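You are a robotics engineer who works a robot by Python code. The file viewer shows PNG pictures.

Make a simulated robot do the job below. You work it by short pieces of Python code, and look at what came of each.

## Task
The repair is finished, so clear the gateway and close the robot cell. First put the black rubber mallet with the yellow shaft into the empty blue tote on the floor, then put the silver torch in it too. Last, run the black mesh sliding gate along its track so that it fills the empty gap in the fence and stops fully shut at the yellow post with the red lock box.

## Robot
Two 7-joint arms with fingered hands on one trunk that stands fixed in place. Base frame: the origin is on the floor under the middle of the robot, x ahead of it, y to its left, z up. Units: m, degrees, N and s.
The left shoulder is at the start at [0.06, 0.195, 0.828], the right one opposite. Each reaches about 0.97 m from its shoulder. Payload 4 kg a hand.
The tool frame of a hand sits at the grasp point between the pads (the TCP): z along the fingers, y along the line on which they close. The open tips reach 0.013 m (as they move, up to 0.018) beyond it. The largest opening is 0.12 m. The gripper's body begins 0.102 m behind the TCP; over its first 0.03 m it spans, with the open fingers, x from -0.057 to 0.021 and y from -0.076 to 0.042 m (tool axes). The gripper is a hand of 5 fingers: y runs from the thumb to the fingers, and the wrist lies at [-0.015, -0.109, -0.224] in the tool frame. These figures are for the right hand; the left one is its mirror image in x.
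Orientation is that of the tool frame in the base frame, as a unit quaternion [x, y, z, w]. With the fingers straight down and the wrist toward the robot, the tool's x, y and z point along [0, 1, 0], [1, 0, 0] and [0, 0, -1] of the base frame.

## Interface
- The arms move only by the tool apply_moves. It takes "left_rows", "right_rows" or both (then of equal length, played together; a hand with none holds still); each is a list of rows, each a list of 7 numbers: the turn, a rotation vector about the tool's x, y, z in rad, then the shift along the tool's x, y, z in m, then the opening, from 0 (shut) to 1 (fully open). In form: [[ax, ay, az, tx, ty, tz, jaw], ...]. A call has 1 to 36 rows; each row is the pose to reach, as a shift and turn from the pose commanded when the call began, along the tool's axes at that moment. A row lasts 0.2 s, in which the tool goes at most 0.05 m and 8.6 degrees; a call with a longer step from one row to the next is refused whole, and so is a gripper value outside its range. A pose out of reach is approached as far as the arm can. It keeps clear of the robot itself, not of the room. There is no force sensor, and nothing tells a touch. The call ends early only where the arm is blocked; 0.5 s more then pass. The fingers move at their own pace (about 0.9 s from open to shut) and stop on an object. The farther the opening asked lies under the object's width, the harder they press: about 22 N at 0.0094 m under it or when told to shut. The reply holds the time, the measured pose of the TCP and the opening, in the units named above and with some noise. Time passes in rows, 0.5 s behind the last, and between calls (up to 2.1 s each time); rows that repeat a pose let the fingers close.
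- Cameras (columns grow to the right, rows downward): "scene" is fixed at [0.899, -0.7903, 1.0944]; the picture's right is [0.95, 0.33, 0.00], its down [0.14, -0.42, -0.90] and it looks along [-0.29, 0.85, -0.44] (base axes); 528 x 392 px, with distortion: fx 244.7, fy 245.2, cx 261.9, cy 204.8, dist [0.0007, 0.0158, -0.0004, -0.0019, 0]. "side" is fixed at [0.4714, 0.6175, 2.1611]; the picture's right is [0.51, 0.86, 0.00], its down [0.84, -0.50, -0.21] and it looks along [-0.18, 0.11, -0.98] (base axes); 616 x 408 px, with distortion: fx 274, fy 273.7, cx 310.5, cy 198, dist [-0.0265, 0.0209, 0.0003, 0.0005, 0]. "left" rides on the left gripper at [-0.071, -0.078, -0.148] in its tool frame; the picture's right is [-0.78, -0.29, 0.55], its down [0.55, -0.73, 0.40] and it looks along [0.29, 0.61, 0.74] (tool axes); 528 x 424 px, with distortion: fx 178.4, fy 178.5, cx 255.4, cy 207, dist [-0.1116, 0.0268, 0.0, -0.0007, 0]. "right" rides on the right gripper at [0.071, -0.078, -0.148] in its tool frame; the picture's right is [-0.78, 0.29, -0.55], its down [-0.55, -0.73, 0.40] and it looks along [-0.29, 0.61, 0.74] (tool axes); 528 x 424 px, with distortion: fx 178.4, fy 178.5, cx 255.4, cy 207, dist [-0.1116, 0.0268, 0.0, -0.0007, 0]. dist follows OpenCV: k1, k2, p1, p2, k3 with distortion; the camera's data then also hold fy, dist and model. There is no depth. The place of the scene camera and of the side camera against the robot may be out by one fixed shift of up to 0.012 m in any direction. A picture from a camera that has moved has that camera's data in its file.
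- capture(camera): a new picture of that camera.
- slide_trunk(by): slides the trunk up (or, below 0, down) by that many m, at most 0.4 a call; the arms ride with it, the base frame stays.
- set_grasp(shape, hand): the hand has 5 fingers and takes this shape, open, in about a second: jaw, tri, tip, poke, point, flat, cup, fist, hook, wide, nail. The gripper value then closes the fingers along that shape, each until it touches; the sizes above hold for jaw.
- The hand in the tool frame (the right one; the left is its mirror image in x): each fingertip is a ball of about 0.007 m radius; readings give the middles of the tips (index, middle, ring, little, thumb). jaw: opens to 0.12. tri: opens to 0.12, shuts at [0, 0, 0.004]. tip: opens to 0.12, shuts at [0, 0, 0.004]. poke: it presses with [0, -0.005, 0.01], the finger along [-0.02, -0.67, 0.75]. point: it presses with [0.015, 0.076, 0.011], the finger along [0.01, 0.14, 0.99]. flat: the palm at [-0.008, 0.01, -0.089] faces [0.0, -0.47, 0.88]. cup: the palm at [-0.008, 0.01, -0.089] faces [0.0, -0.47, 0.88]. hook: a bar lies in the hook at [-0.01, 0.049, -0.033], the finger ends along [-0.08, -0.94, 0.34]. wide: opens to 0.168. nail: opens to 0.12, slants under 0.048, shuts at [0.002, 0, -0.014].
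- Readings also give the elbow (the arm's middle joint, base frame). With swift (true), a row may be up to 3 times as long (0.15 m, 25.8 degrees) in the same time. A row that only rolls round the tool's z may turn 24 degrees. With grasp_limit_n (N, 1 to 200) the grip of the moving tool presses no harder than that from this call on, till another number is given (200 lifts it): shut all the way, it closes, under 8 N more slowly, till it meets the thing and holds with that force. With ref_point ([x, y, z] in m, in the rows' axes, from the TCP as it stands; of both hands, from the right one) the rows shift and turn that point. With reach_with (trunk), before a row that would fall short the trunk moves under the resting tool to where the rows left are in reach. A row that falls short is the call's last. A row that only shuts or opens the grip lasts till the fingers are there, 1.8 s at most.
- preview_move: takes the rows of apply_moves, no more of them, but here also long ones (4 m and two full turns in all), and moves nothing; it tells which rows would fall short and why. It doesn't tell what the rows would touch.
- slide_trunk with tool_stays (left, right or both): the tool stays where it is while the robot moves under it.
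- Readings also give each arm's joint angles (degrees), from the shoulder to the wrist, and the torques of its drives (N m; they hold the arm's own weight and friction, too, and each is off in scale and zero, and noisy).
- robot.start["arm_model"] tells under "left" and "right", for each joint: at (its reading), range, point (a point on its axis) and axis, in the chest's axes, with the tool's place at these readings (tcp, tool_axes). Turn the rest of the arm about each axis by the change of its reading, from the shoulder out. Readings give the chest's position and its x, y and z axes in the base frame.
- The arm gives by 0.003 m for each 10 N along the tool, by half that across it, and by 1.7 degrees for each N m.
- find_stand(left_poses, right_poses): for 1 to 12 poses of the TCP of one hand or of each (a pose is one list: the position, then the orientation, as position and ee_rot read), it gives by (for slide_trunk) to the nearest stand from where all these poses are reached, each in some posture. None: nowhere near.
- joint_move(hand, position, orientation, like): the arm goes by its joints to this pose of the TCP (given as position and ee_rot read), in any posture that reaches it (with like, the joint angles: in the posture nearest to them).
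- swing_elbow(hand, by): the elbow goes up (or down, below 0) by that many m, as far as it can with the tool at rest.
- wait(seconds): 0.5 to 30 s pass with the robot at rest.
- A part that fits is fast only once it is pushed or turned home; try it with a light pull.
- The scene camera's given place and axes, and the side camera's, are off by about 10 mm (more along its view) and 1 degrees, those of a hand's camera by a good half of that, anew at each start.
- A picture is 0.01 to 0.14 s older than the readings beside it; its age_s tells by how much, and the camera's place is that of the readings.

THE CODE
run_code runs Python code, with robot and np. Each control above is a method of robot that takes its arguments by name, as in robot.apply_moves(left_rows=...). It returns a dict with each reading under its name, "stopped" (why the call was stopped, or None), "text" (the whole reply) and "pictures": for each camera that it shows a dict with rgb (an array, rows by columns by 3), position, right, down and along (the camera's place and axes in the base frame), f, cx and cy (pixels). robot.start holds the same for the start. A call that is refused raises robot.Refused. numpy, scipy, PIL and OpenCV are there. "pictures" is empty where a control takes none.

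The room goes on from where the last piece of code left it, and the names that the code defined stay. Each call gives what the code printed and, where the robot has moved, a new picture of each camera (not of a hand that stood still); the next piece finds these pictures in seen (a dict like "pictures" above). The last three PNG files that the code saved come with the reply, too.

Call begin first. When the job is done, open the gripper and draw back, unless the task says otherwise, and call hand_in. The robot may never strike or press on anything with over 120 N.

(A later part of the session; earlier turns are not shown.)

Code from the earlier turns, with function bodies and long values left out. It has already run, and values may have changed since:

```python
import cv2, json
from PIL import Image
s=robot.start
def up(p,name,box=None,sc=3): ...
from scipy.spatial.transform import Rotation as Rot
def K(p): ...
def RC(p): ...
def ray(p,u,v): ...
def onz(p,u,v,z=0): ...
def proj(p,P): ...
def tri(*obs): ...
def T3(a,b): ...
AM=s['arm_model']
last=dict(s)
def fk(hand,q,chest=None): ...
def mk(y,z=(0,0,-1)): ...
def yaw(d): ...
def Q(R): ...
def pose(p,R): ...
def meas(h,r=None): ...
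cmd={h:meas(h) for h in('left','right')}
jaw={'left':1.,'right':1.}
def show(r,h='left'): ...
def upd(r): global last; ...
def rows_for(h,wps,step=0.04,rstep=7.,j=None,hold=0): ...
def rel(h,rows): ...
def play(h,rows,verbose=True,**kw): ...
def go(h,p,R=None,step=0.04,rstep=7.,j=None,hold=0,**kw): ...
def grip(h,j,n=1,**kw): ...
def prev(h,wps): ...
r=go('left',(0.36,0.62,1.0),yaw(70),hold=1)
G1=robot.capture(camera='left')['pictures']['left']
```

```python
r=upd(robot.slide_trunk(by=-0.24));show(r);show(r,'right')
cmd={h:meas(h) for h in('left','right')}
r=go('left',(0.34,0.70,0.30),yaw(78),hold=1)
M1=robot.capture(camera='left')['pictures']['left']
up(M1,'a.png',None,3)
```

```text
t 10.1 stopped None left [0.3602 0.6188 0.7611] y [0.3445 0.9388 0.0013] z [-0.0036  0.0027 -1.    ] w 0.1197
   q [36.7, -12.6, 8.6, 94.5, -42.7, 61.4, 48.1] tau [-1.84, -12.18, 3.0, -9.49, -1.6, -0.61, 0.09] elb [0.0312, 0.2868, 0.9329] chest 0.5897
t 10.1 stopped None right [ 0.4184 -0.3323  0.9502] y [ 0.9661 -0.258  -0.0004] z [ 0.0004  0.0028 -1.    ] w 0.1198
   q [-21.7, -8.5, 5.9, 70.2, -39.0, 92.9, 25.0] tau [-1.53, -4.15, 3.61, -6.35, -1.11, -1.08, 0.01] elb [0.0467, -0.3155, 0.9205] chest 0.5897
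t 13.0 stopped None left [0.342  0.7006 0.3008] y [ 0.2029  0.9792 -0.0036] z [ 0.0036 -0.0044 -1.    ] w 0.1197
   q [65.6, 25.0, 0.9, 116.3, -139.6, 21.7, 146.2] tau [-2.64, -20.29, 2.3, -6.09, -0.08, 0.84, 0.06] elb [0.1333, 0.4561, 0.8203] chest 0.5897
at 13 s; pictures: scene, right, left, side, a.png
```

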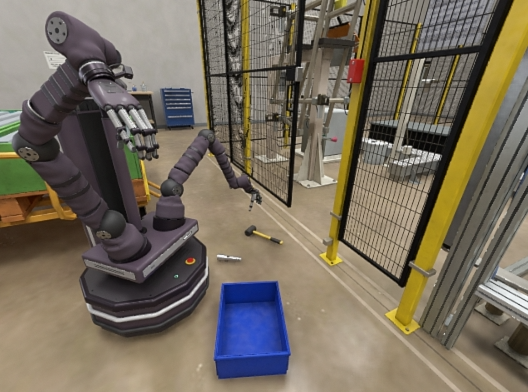

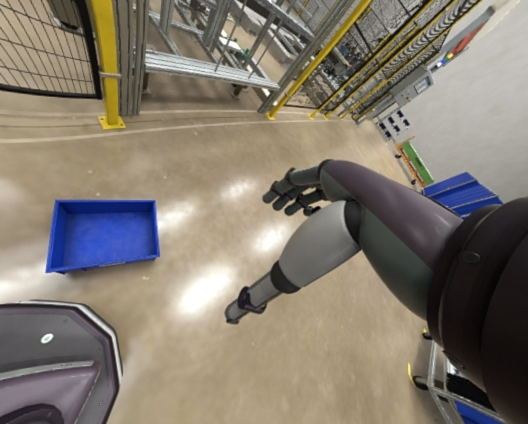

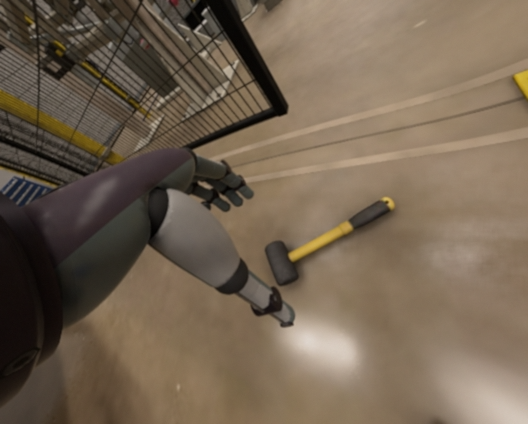

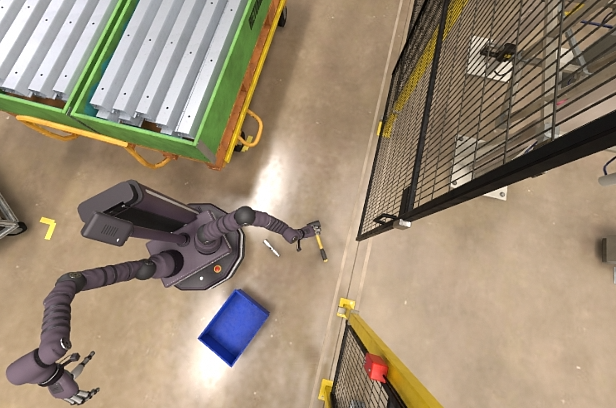

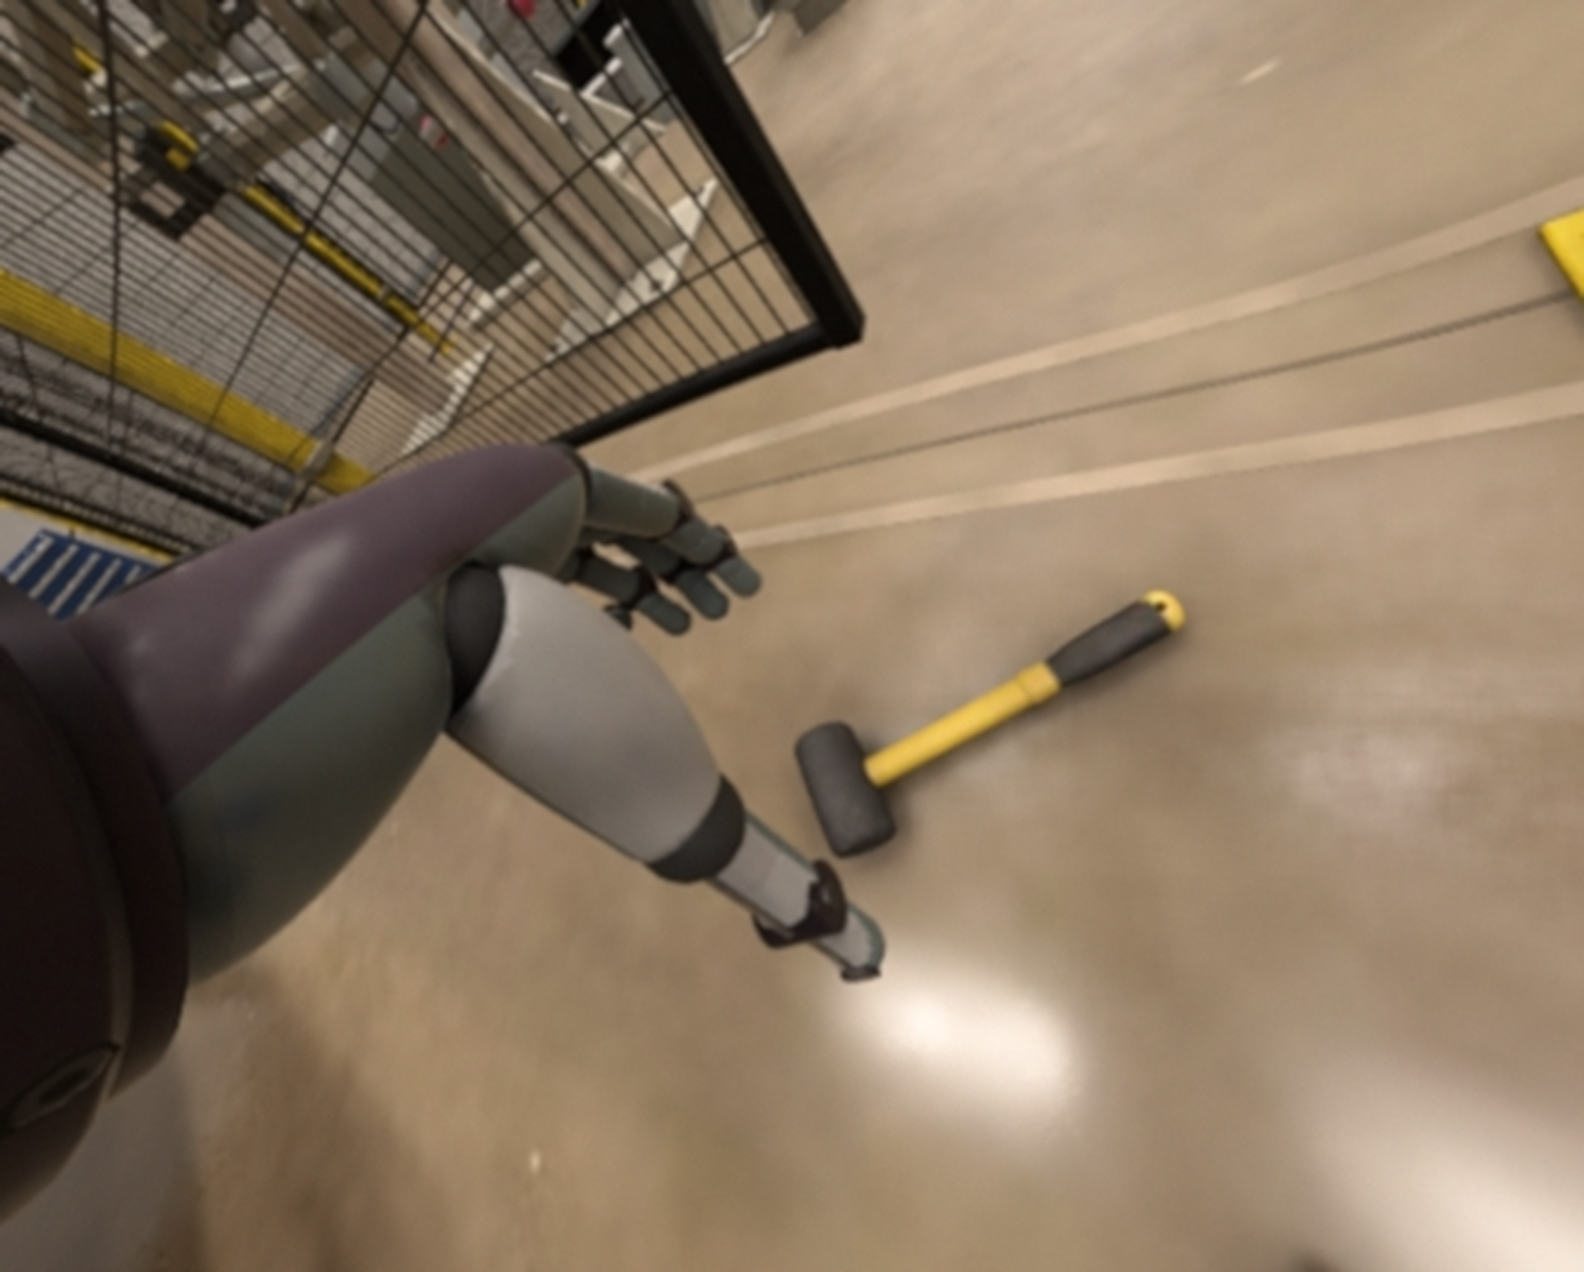

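```python
def u3(a,sc=3,o=(0,0)): return (o[0]+(a[0]+.5)/sc-.5,o[1]+(a[1]+.5)/sc-.5)
for n,a,b,z in [('head',(845,788),(972,829),0.028),('neck',(872,772),(986,820),0.026),('collar',(1052,677),(1053,773),0.018),('end',(1178,603),(1099,741),0.012)]:
    print(n,onz(M1,*u3(a),z),onz(G1,*u3(b),z),tri((M1,*u3(a)),(G1,*u3(b))))
for a in [(797,748),(845,722),(840,855),(895,830)]: print(onz(M1,*u3(a),0.028))
print(onz(M1,*u3((935,722)),0.022),onz(M1,*u3((948,749)),0.022))
from scipy.optimize import least_squares
def ik(h,p,R,q0,chest=None,w=0.002):
    lo,hi=np.array(AM[h]['range']).T
    q0=np.clip(q0,lo+1,hi-1)
    def f(q):
        a,b,_=fk(h,q,chest);return np.r_[(a-p)*10,Rot.from_matrix(b.T@R).as_rotvec()*2,w*np.radians(q-q0)*10]
    r=least_squares(f,q0,bounds=(lo,hi));return r.x,np.linalg.norm(r.fun[:6])
for p,R in [((0.34,0.70,0.3),yaw(78)),((0.34,0.745,0.02),yaw(78)),((0.26,0.395,0.02),yaw(103)),((0.6,-0.0,0.3),yaw(22)),((0.6,-0.0,0.06),yaw(22))]:
    for q0 in ([65,25,0,116,-139,21,146],[65,25,0,116,40,-21,-34]):
        q,e=ik('left',np.array(p),R,np.array(q0,float));print(p,q.round(0),round(e,4))
r=prev('left',[((0.34,0.745,0.15),yaw(78)),((0.34,0.745,0.02),yaw(78))])
```

```text
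head [0.2776 0.7883 0.028 ] [0.2812 0.7846 0.028 ] (array([0.2834, 0.7796, 0.0489]), array([0.0001, 0.0001]))
neck [0.3041 0.7843 0.026 ] [0.3125 0.7767 0.026 ] (array([0.3156, 0.7647, 0.0758]), array([0.0011, 0.0011]))
collar [0.4612 0.7484 0.018 ] [0.4643 0.7428 0.018 ] (array([0.4612, 0.7418, 0.0327]), array([0.003, 0.003]))
end [0.5658 0.7275 0.012 ] [0.5653 0.7185 0.012 ] (array([0.5621, 0.7202, 0.0247]), array([0.0041, 0.0041]))
[0.2609 0.8475 0.028 ]
[0.3113 0.8348 0.028 ]
[0.2427 0.7474 0.028 ]
[0.2922 0.735  0.028 ]
[0.3706 0.7828 0.022 ] [0.3643 0.7588 0.022 ]
(0.34, 0.7, 0.3) [  65.   25.    0.  116. -140.   22.  146.] 0.0
(0.34, 0.7, 0.3) [ 68.  27.  12.  97.  89. -23. -85.] 0.0016
(0.34, 0.745, 0.02) [  75.   70.    5.   77. -157.   26.  155.] 0.0004
(0.34, 0.745, 0.02) [ 60.  71.  -6.  62.  64. -15. -53.] 0.0015
(0.26, 0.395, 0.02) [  88.   87.   25.  126. -157.   95.  172.] 0.0008
(0.26, 0.395, 0.02) [ 49.  75.  10. 112.  54. -68.   4.] 0.0005
(0.6, -0.0, 0.3) [  -2.   56.   22.  116. -113.   58.  132.] 0.0005
(0.6, -0.0, 0.3) [ -1.  58.  29.  94.  80. -59. -72.] 0.0006
(0.6, -0.0, 0.06) [   3.   88.   11.   93. -135.   56.  145.] 0.0004
(0.6, -0.0, 0.06) [  1.  89.  21.  75.  59. -53. -59.] 0.0006
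every row is in reach
left fingertips at the last pose, as now bent (base frame): [[0.362, 0.809, 0.015], [0.346, 0.812, 0.015], [0.329, 0.817, 0.019], [0.315, 0.821, 0.037], [0.329, 0.679, 0.018]]
at 13 s; pictures: scene, side
```

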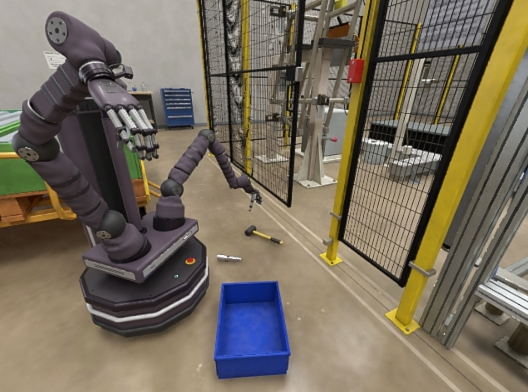

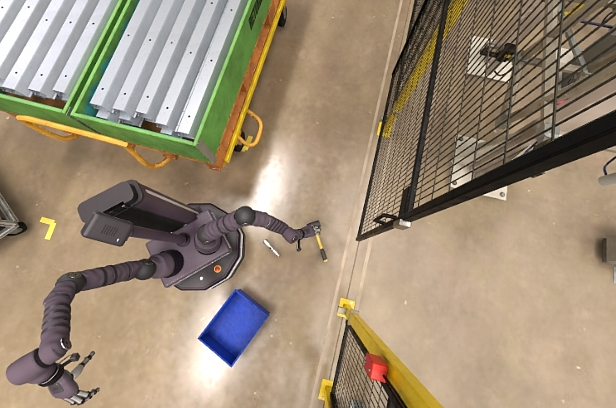

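```python
p=np.array((0.33,0.64,0.35));R=yaw(78)
q,e=ik('left',p,R,np.array([62,25,0,100,70,-25,-65.]));print(q,e)
qa=np.array(last['left_joint angles'])
for f in np.linspace(0,1,7): print(fk('left',qa+(q-qa)*f)[0])
def jm(h,p,R,like=None):
    kw={} if like is None else {'like':[float(x) for x in like]}
    r=upd(robot.joint_move(hand=h,position=[float(x) for x in p],orientation=Q(R),**kw));show(r,h)
    cmd[h]=(np.array(p,float),R) if (not r['stopped'] and np.linalg.norm(meas(h)[0]-p)<0.008) else meas(h)
    return r
r=jm('left',p,R,q)
```

```text
[ 60.2286  15.7299   6.0655 109.7614  91.0247 -23.3048 -81.8326] 0.0005158492427550275
[0.3404 0.6986 0.3024]
[0.3174 0.6898 0.3073]
[0.3213 0.6764 0.3178]
[0.3364 0.6751 0.3317]
[0.3438 0.6826 0.344 ]
[0.3367 0.6784 0.3491]
[0.33 0.64 0.35]
t 19.0 stopped None left [0.3301 0.6401 0.3499] y [ 0.2109  0.9775 -0.0002] z [-0.002   0.0002 -1.    ] w 0.1197
   q [59.3, 14.9, 5.2, 110.5, 90.8, -23.2, -81.4] tau [-2.41, -18.19, 2.46, -6.88, -0.1, -0.09, 0.03] elb [0.1263, 0.409, 0.8625] chest 0.5876
at 19 s; pictures: scene, left, side
```

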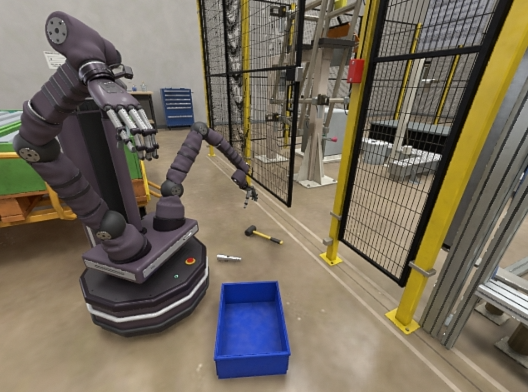

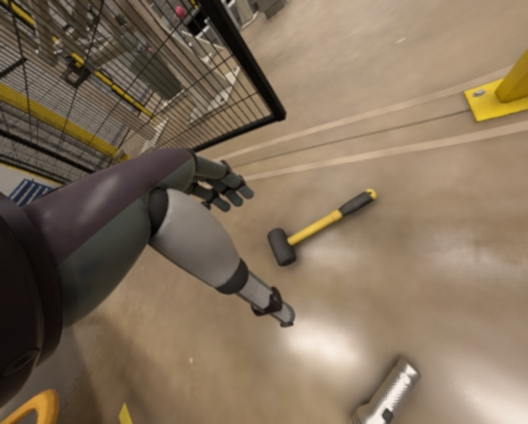

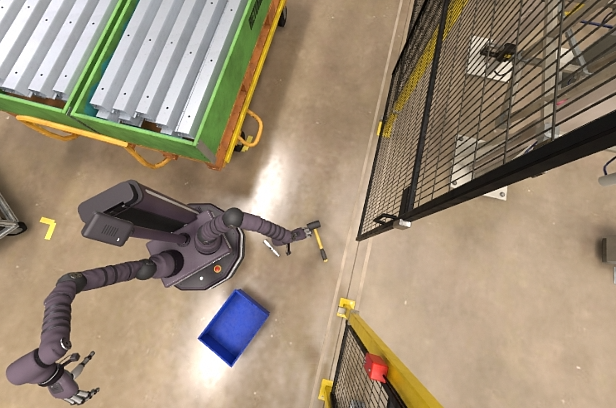

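```python
r=upd(robot.set_grasp(shape='tri',hand='left'));print(r['left_fingertips'])
for j in (0.5,0.2):
    r=grip('left',j);print(r['left_fingertips'])
A=robot.capture(camera='left')['pictures']['left'];up(A,'a.png',(130,110,400,350),5)
```

```text
[[-0.0093, 0.0674, 0.0048], [0.009, 0.0666, 0.0052], [0.0241, -0.0106, -0.0585], [0.0379, -0.0123, -0.0666], [0.0004, -0.0677, 0.0005]]
t 21.7 stopped None left [0.3301 0.6402 0.3498] y [ 0.2109  0.9775 -0.0002] z [-0.002   0.0002 -1.    ] w 0.0591
   q [59.3, 14.9, 5.2, 110.5, 90.9, -23.2, -81.5] tau [-3.04, -18.46, 2.26, -6.41, -0.13, -0.07, 0.05] elb [0.1263, 0.409, 0.8625] chest 0.5876
[[-0.0091, 0.0364, 0.0042], [0.0083, 0.036, 0.0039], [0.0247, -0.0108, -0.0656], [0.037, -0.0109, -0.0729], [-0.0002, -0.0375, 0.0043]]
t 23.4 stopped None left [0.3301 0.6402 0.3498] y [ 0.2109  0.9775 -0.0002] z [-0.002   0.0002 -1.    ] w 0.0243
   q [59.3, 14.9, 5.2, 110.5, 90.9, -23.2, -81.5] tau [-3.05, -18.63, 2.32, -6.63, -0.1, -0.05, 0.05] elb [0.1263, 0.409, 0.8625] chest 0.5876
[[-0.0094, 0.019, 0.0053], [0.0094, 0.0188, 0.0038], [0.0247, -0.0108, -0.0656], [0.037, -0.0109, -0.0729], [-0.0001, -0.0204, 0.0041]]
at 23 s; pictures: scene, left, side, a.png
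```

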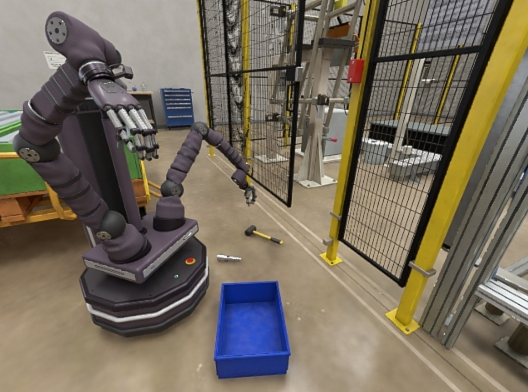

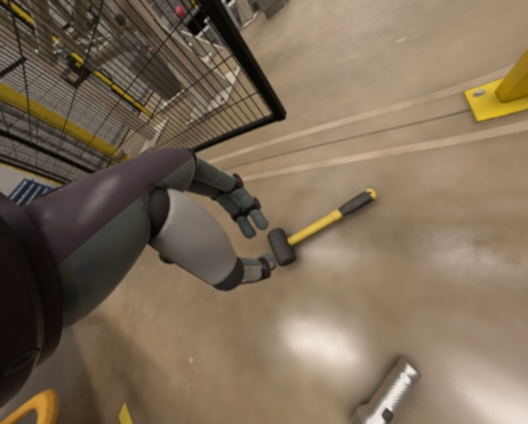

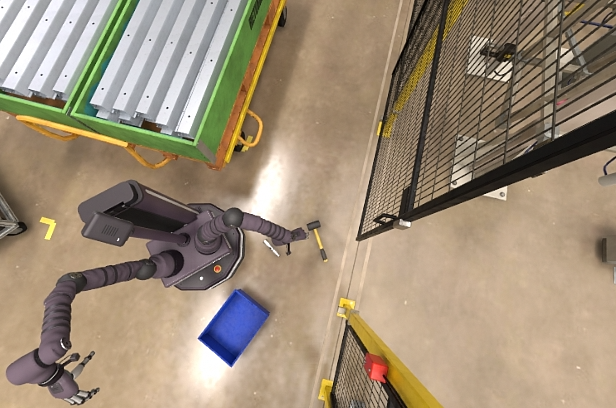

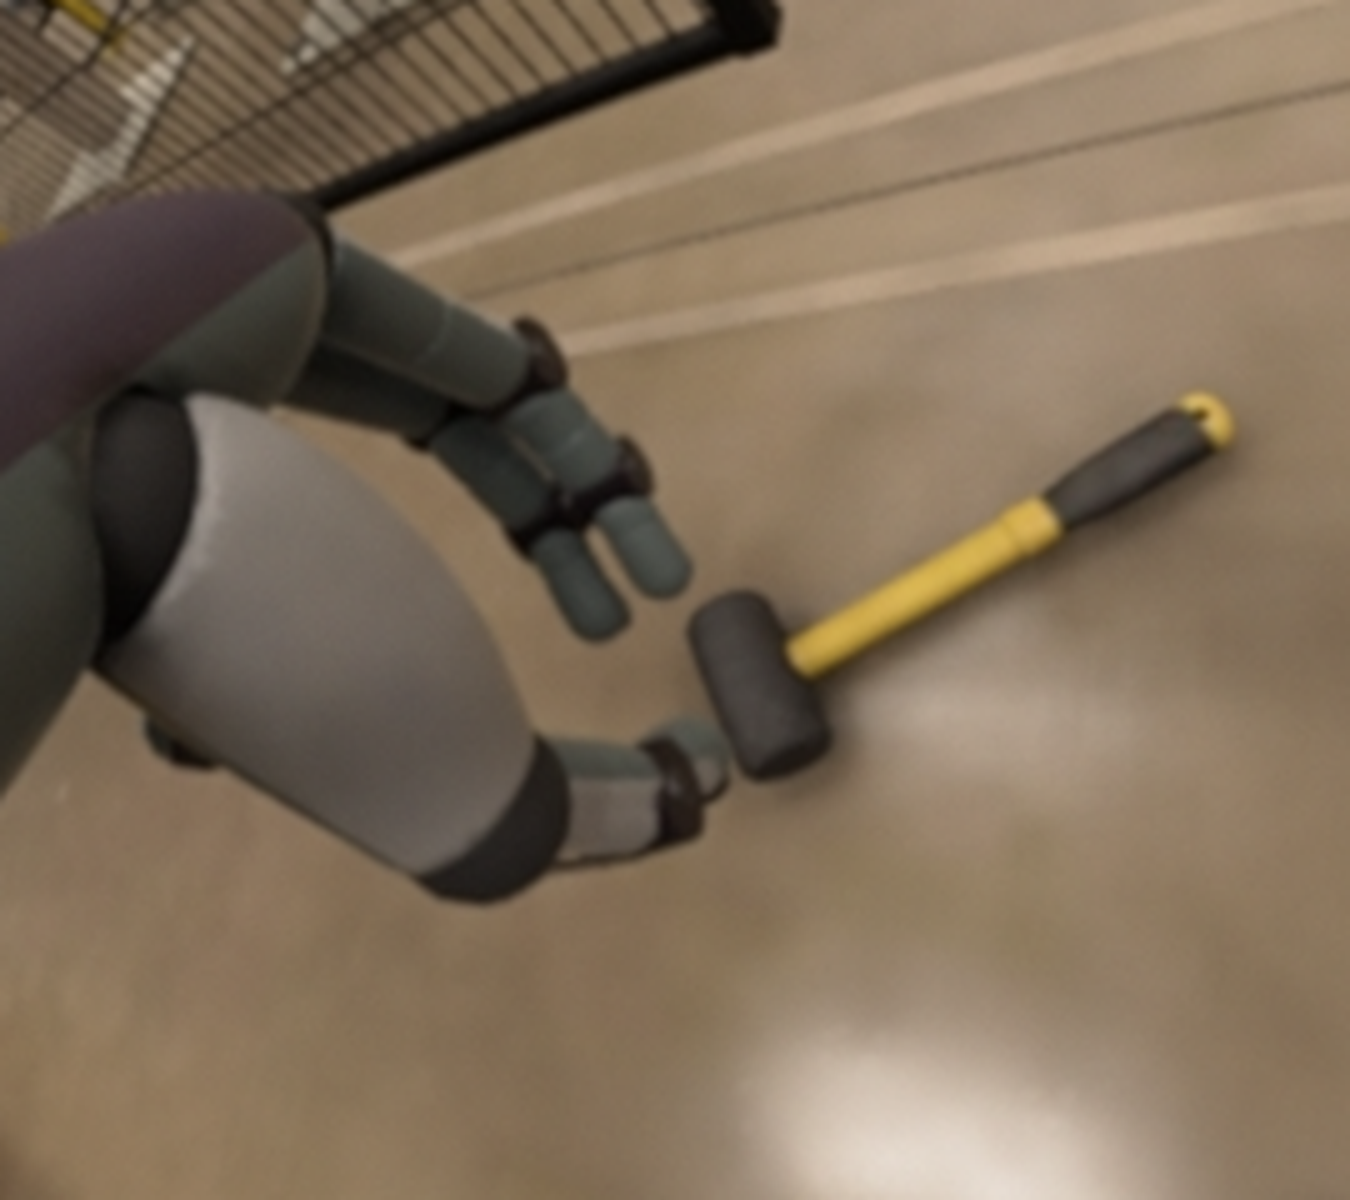

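```python
def cap(c='left'):
    r=upd(robot.capture(camera=c));return r['pictures'][c]
def tips(h='left'):
    p,R=meas(h);return p+np.array(last[h+'_fingertips'])@R.T
def draw(p,name,pts=(),box=None,sc=4,lines=(),gain=1.0):
    im=p['rgb']
    if gain!=1: im=(255*(im/255.)**(1/gain)).astype(np.uint8)
    box=box or (0,0,im.shape[1],im.shape[0])
    im=im[box[1]:box[3],box[0]:box[2]]
    im=np.array(Image.fromarray(im).resize((im.shape[1]*sc,im.shape[0]*sc),Image.BICUBIC))
    f=lambda P:np.round((proj(p,P)-box[:2]+.5)*sc-.5).astype(int)
    if len(pts):
        for u in f(np.array(pts)): cv2.circle(im,tuple(int(x) for x in u),4,(255,0,0),-1)
    for L in lines:
        L=np.array(L,float);LL=np.concatenate([np.linspace(L[i],L[i+1],12) for i in range(len(L)-1)])
        cv2.polylines(im,[f(LL).astype(np.int32)],False,(0,255,0),1,cv2.LINE_AA)
    Image.fromarray(im).save(name)
r=go('left',(0.43,0.74,0.13),yaw(78),j=0.55,hold=1)
M2=cap();draw(M2,'a.png',tips(),(160,100,460,360),5)
r=go('left',(0.30,0.78,0.13),yaw(78),hold=1)
M3=cap();draw(M3,'b.png',tips(),(160,100,460,360),5)
```

```text
t 26.2 stopped None left [0.4307 0.7417 0.1296] y [ 0.2109  0.9775 -0.0002] z [-0.002   0.0002 -1.    ] w 0.066
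   q [59.8, 58.3, 6.2, 65.9, 89.8, -23.6, -85.3] tau [-4.49, -26.29, 2.7, -6.65, -0.01, -0.05, 0.01] elb [0.2233, 0.5062, 0.6402] chest 0.5862
t 27.8 stopped None left [0.3019 0.7806 0.1296] y [0.2089 0.9779 0.    ] z [ 0.  0. -1.] w 0.066
   q [68.6, 53.3, 2.1, 74.2, 73.3, -13.2, -71.4] tau [-3.02, -25.67, 1.6, -5.99, -0.28, -0.26, 0.08] elb [0.1726, 0.5242, 0.6606] chest 0.5878
at 28 s; pictures: scene, left, side, a.png, b.png
```

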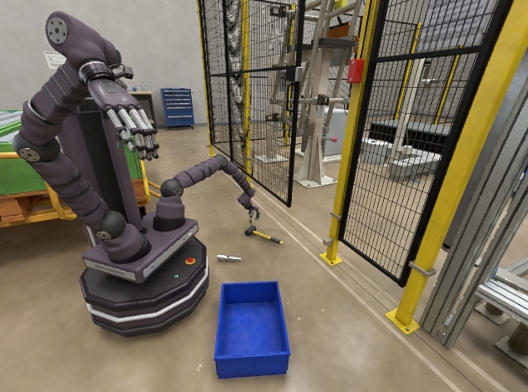

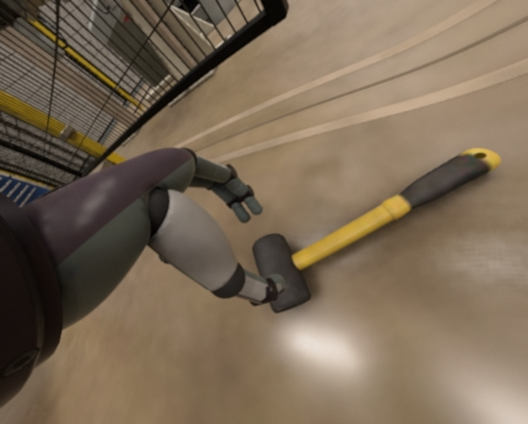

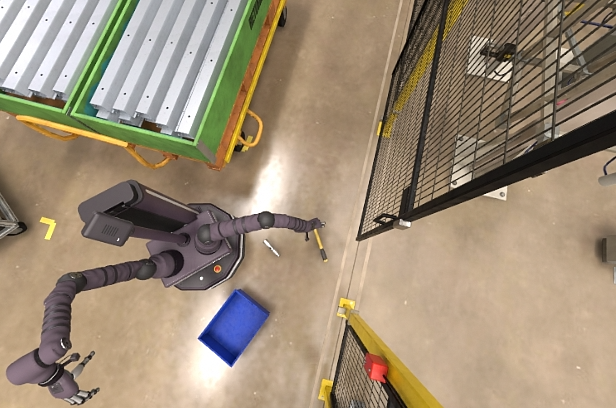

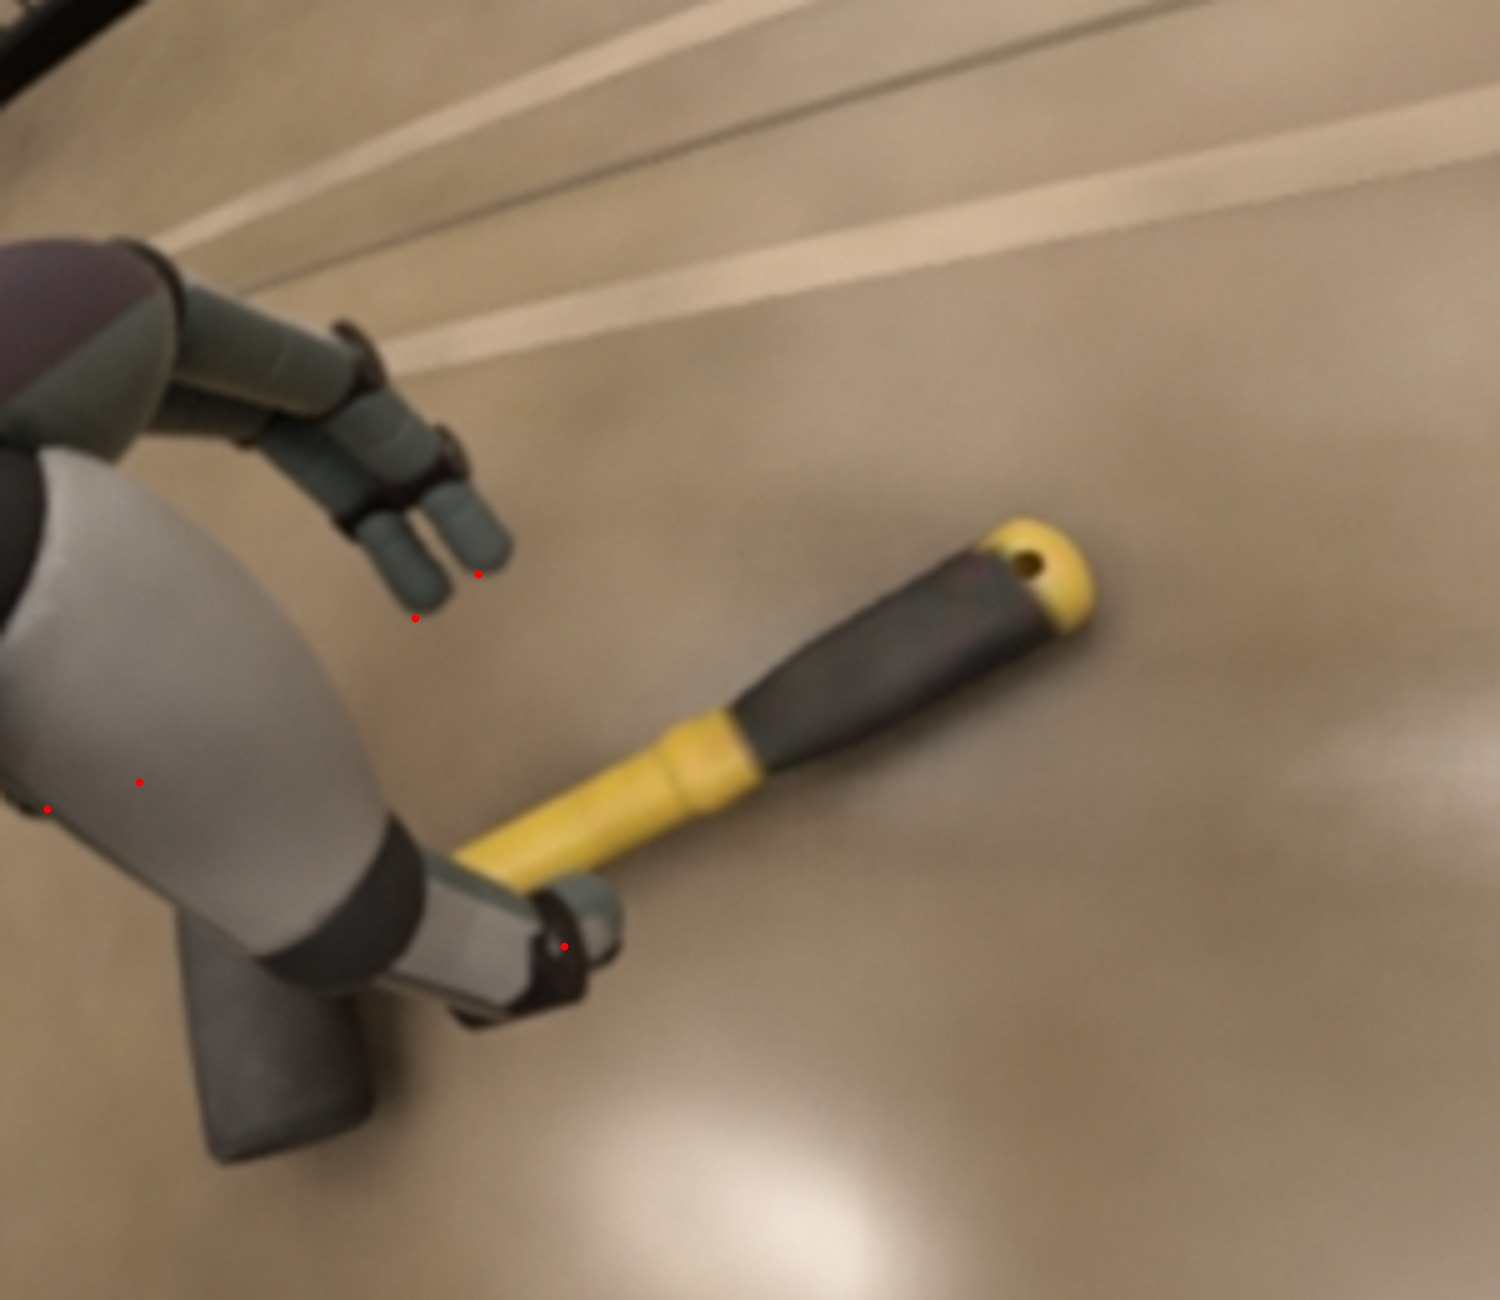

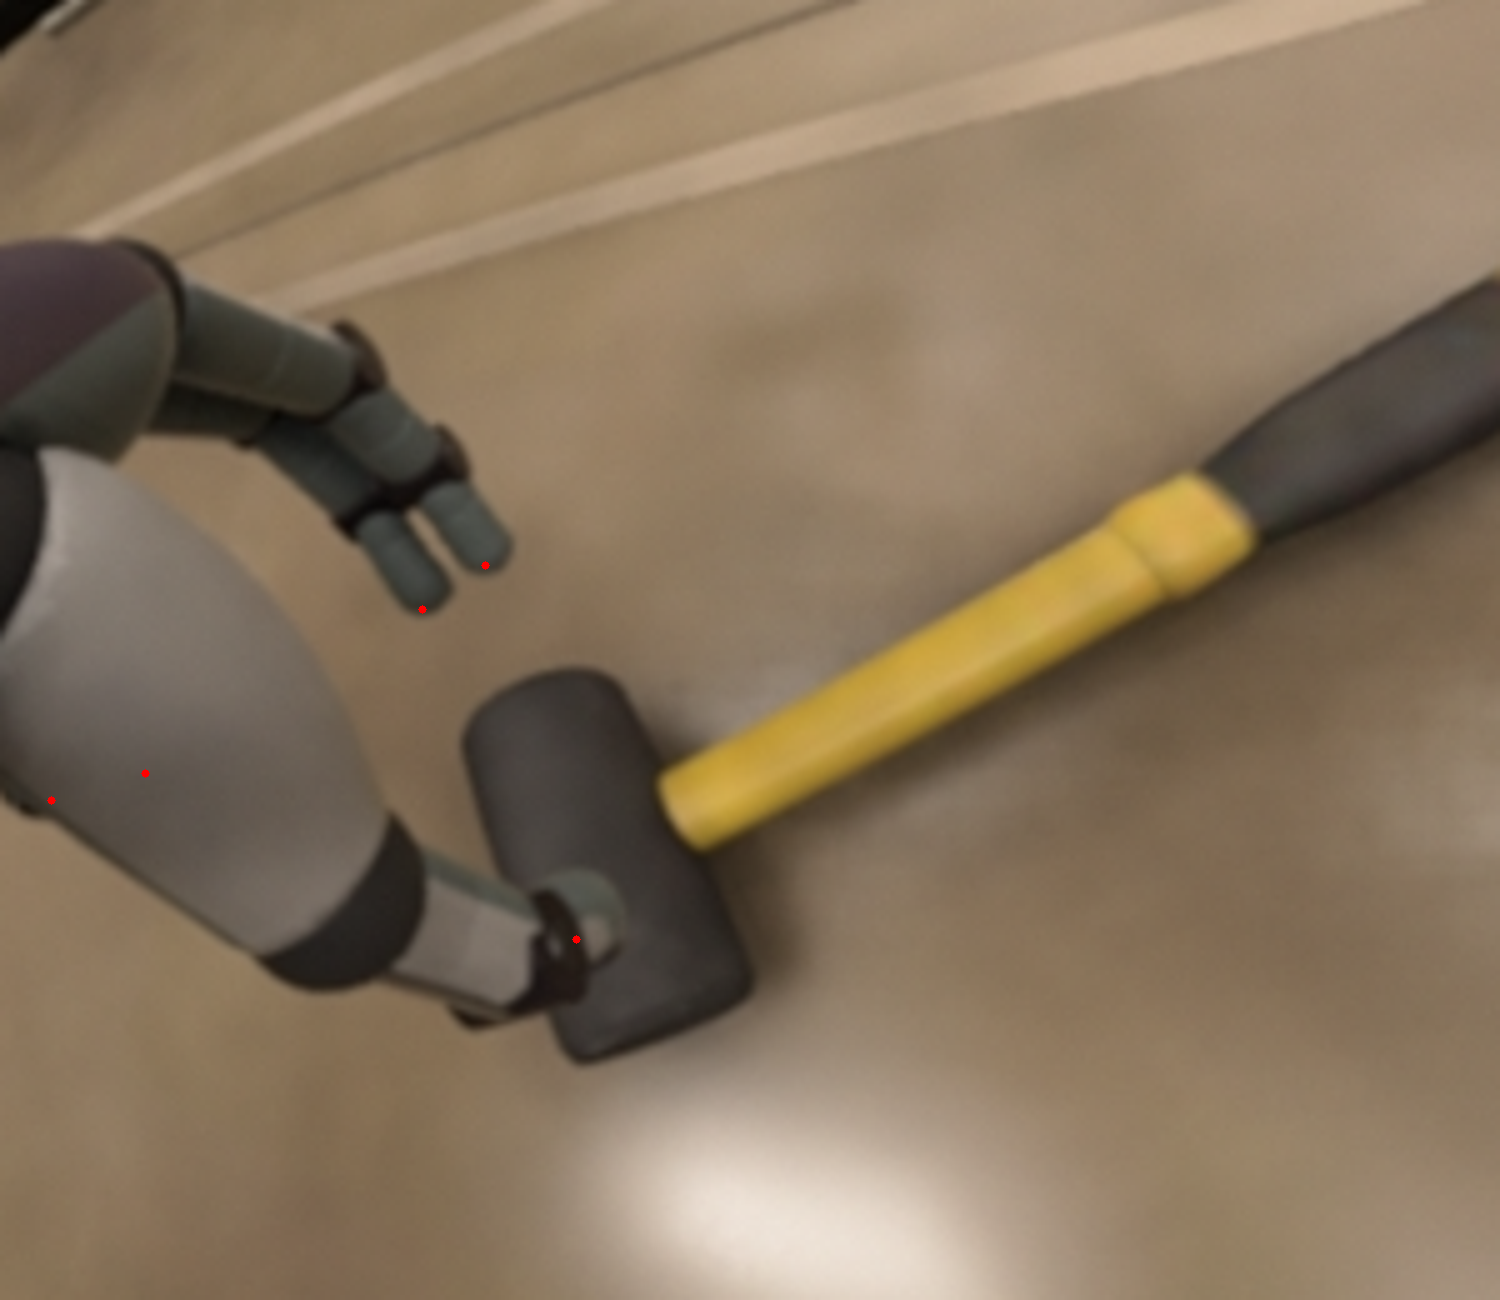

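```python
b=(160,100)
U=lambda a:u3(a,5,b)
print('collar/grip',tri((M2,*U((748,740))),(M3,*U((1228,505))),(M1,*u3((1052,677)))))
print('collar/shaft',tri((M2,*U((678,775))),(M3,*U((1143,560)))))
print('hole',tri((M2,*U((1027,564))),(M3,479,156.5)))
print('head near end',tri((M2,*U((295,1135))),(M3,*U((668,1025)))))
for z in(0.02,0.028,0.036):
    print(z,'neck',onz(M3,*U((683,812)),z),'edges',onz(M3,*U((660,778)),z),onz(M3,*U((704,850)),z),'mid',onz(M3,*U((1143,560)),z),onz(M2,*U((678,775)),z))
print('head',[onz(M3,*U(a),0.027) for a in[(463,740),(618,682),(575,1062),(752,985)]])
# tip residuals
T=tips()
for t,a in zip(T[[0,1,4]],[(484,544),(423,585),(586,912)]):
    o,d=ray(M3,*U(a));print('tip offset (true - seen)',(t-o)-d*((t-o)@d))
```

```text
collar/grip (array([0.461 , 0.747 , 0.0234]), array([0.0007, 0.0003, 0.0007]))
collar/shaft (array([0.4382, 0.7527, 0.0224]), array([0.0014, 0.0014]))
hole (array([0.5498, 0.7298, 0.0246]), array([0.0013, 0.0013]))
head near end (array([0.265 , 0.7402, 0.0285]), array([0.0011, 0.0011]))
0.02 neck [0.3008 0.7844 0.02  ] edges [0.3013 0.7971 0.02  ] [0.2991 0.7718 0.02  ] mid [0.4384 0.7519 0.02  ] [0.4381 0.7551 0.02  ]
0.028 neck [0.3024 0.7814 0.028 ] edges [0.3029 0.7938 0.028 ] [0.3008 0.7692 0.028 ] mid [0.4358 0.7499 0.028 ] [0.4395 0.7518 0.028 ]
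0.036 neck [0.3041 0.7785 0.036 ] edges [0.3046 0.7904 0.036 ] [0.3025 0.7667 0.036 ] mid [0.4331 0.748  0.036 ] [0.441  0.7485 0.036 ]
head [array([0.2551, 0.851 , 0.027 ]), array([0.3104, 0.8274, 0.027 ]), array([0.2349, 0.7467, 0.027 ]), array([0.2896, 0.7343, 0.027 ])]
tip offset (true - seen) [-0.0031 -0.003  -0.002 ]
tip offset (true - seen) [-0.004  -0.0034 -0.0018]
tip offset (true - seen) [-0.0041 -0.0028  0.0006]
at 28 s; pictures: none, as the robot has not moved
```

```python
Rm=yaw(77.6);gm=np.array((0.333,0.7713,0.024))
r=go('left',gm+(0,0,0.07),Rm,step=0.03,hold=1)
r=go('left',gm+(0,0,0.02),Rm,step=0.015,hold=1)
A=cap();draw(A,'a.png',tips(),(160,100,460,360),5)
r=go('left',gm,Rm,step=0.007,hold=1);print(r['left_fingertips'])
B=cap();draw(B,'b.png',tips(),(160,100,460,360),5)
C=cap('scene');draw(C,'c.png',(),(220,190,300,260),12)
```

```text
t 28.7 stopped None left [0.3344 0.7703 0.0937] y [ 0.2186  0.9758 -0.0022] z [-0.0022 -0.0018 -1.    ] w 0.066
   q [66.0, 59.3, 2.0, 68.5, 75.6, -14.8, -72.9] tau [-3.91, -25.96, 1.58, -6.05, -0.24, -0.25, 0.06] elb [0.1908, 0.5194, 0.6265] chest 0.5879
t 30.1 stopped None left [0.3343 0.7714 0.0447] y [ 0.2186  0.9758 -0.0042] z [-0.0024 -0.0038 -1.    ] w 0.066
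   q [66.2, 67.1, 1.5, 61.0, 73.8, -14.2, -71.1] tau [-3.65, -25.38, 1.34, -6.52, -0.26, -0.25, 0.06] elb [0.198, 0.5227, 0.5795] chest 0.5879
t 31.1 stopped None left [0.3328 0.7718 0.0255] y [ 0.2186  0.9758 -0.0042] z [-0.0024 -0.0038 -1.    ] w 0.066
   q [66.4, 70.6, 1.2, 57.3, 74.2, -13.7, -71.5] tau [-4.44, -25.55, 1.12, -6.41, -0.24, -0.27, 0.07] elb [0.2005, 0.519, 0.5584] chest 0.5878
[[-0.0096, 0.0403, 0.0047], [0.0089, 0.0398, 0.0043], [0.0247, -0.0108, -0.0656], [0.037, -0.0109, -0.0729], [0.0, -0.0411, 0.0042]]
at 31 s; pictures: scene, left, side, a.png, b.png, c.png
```

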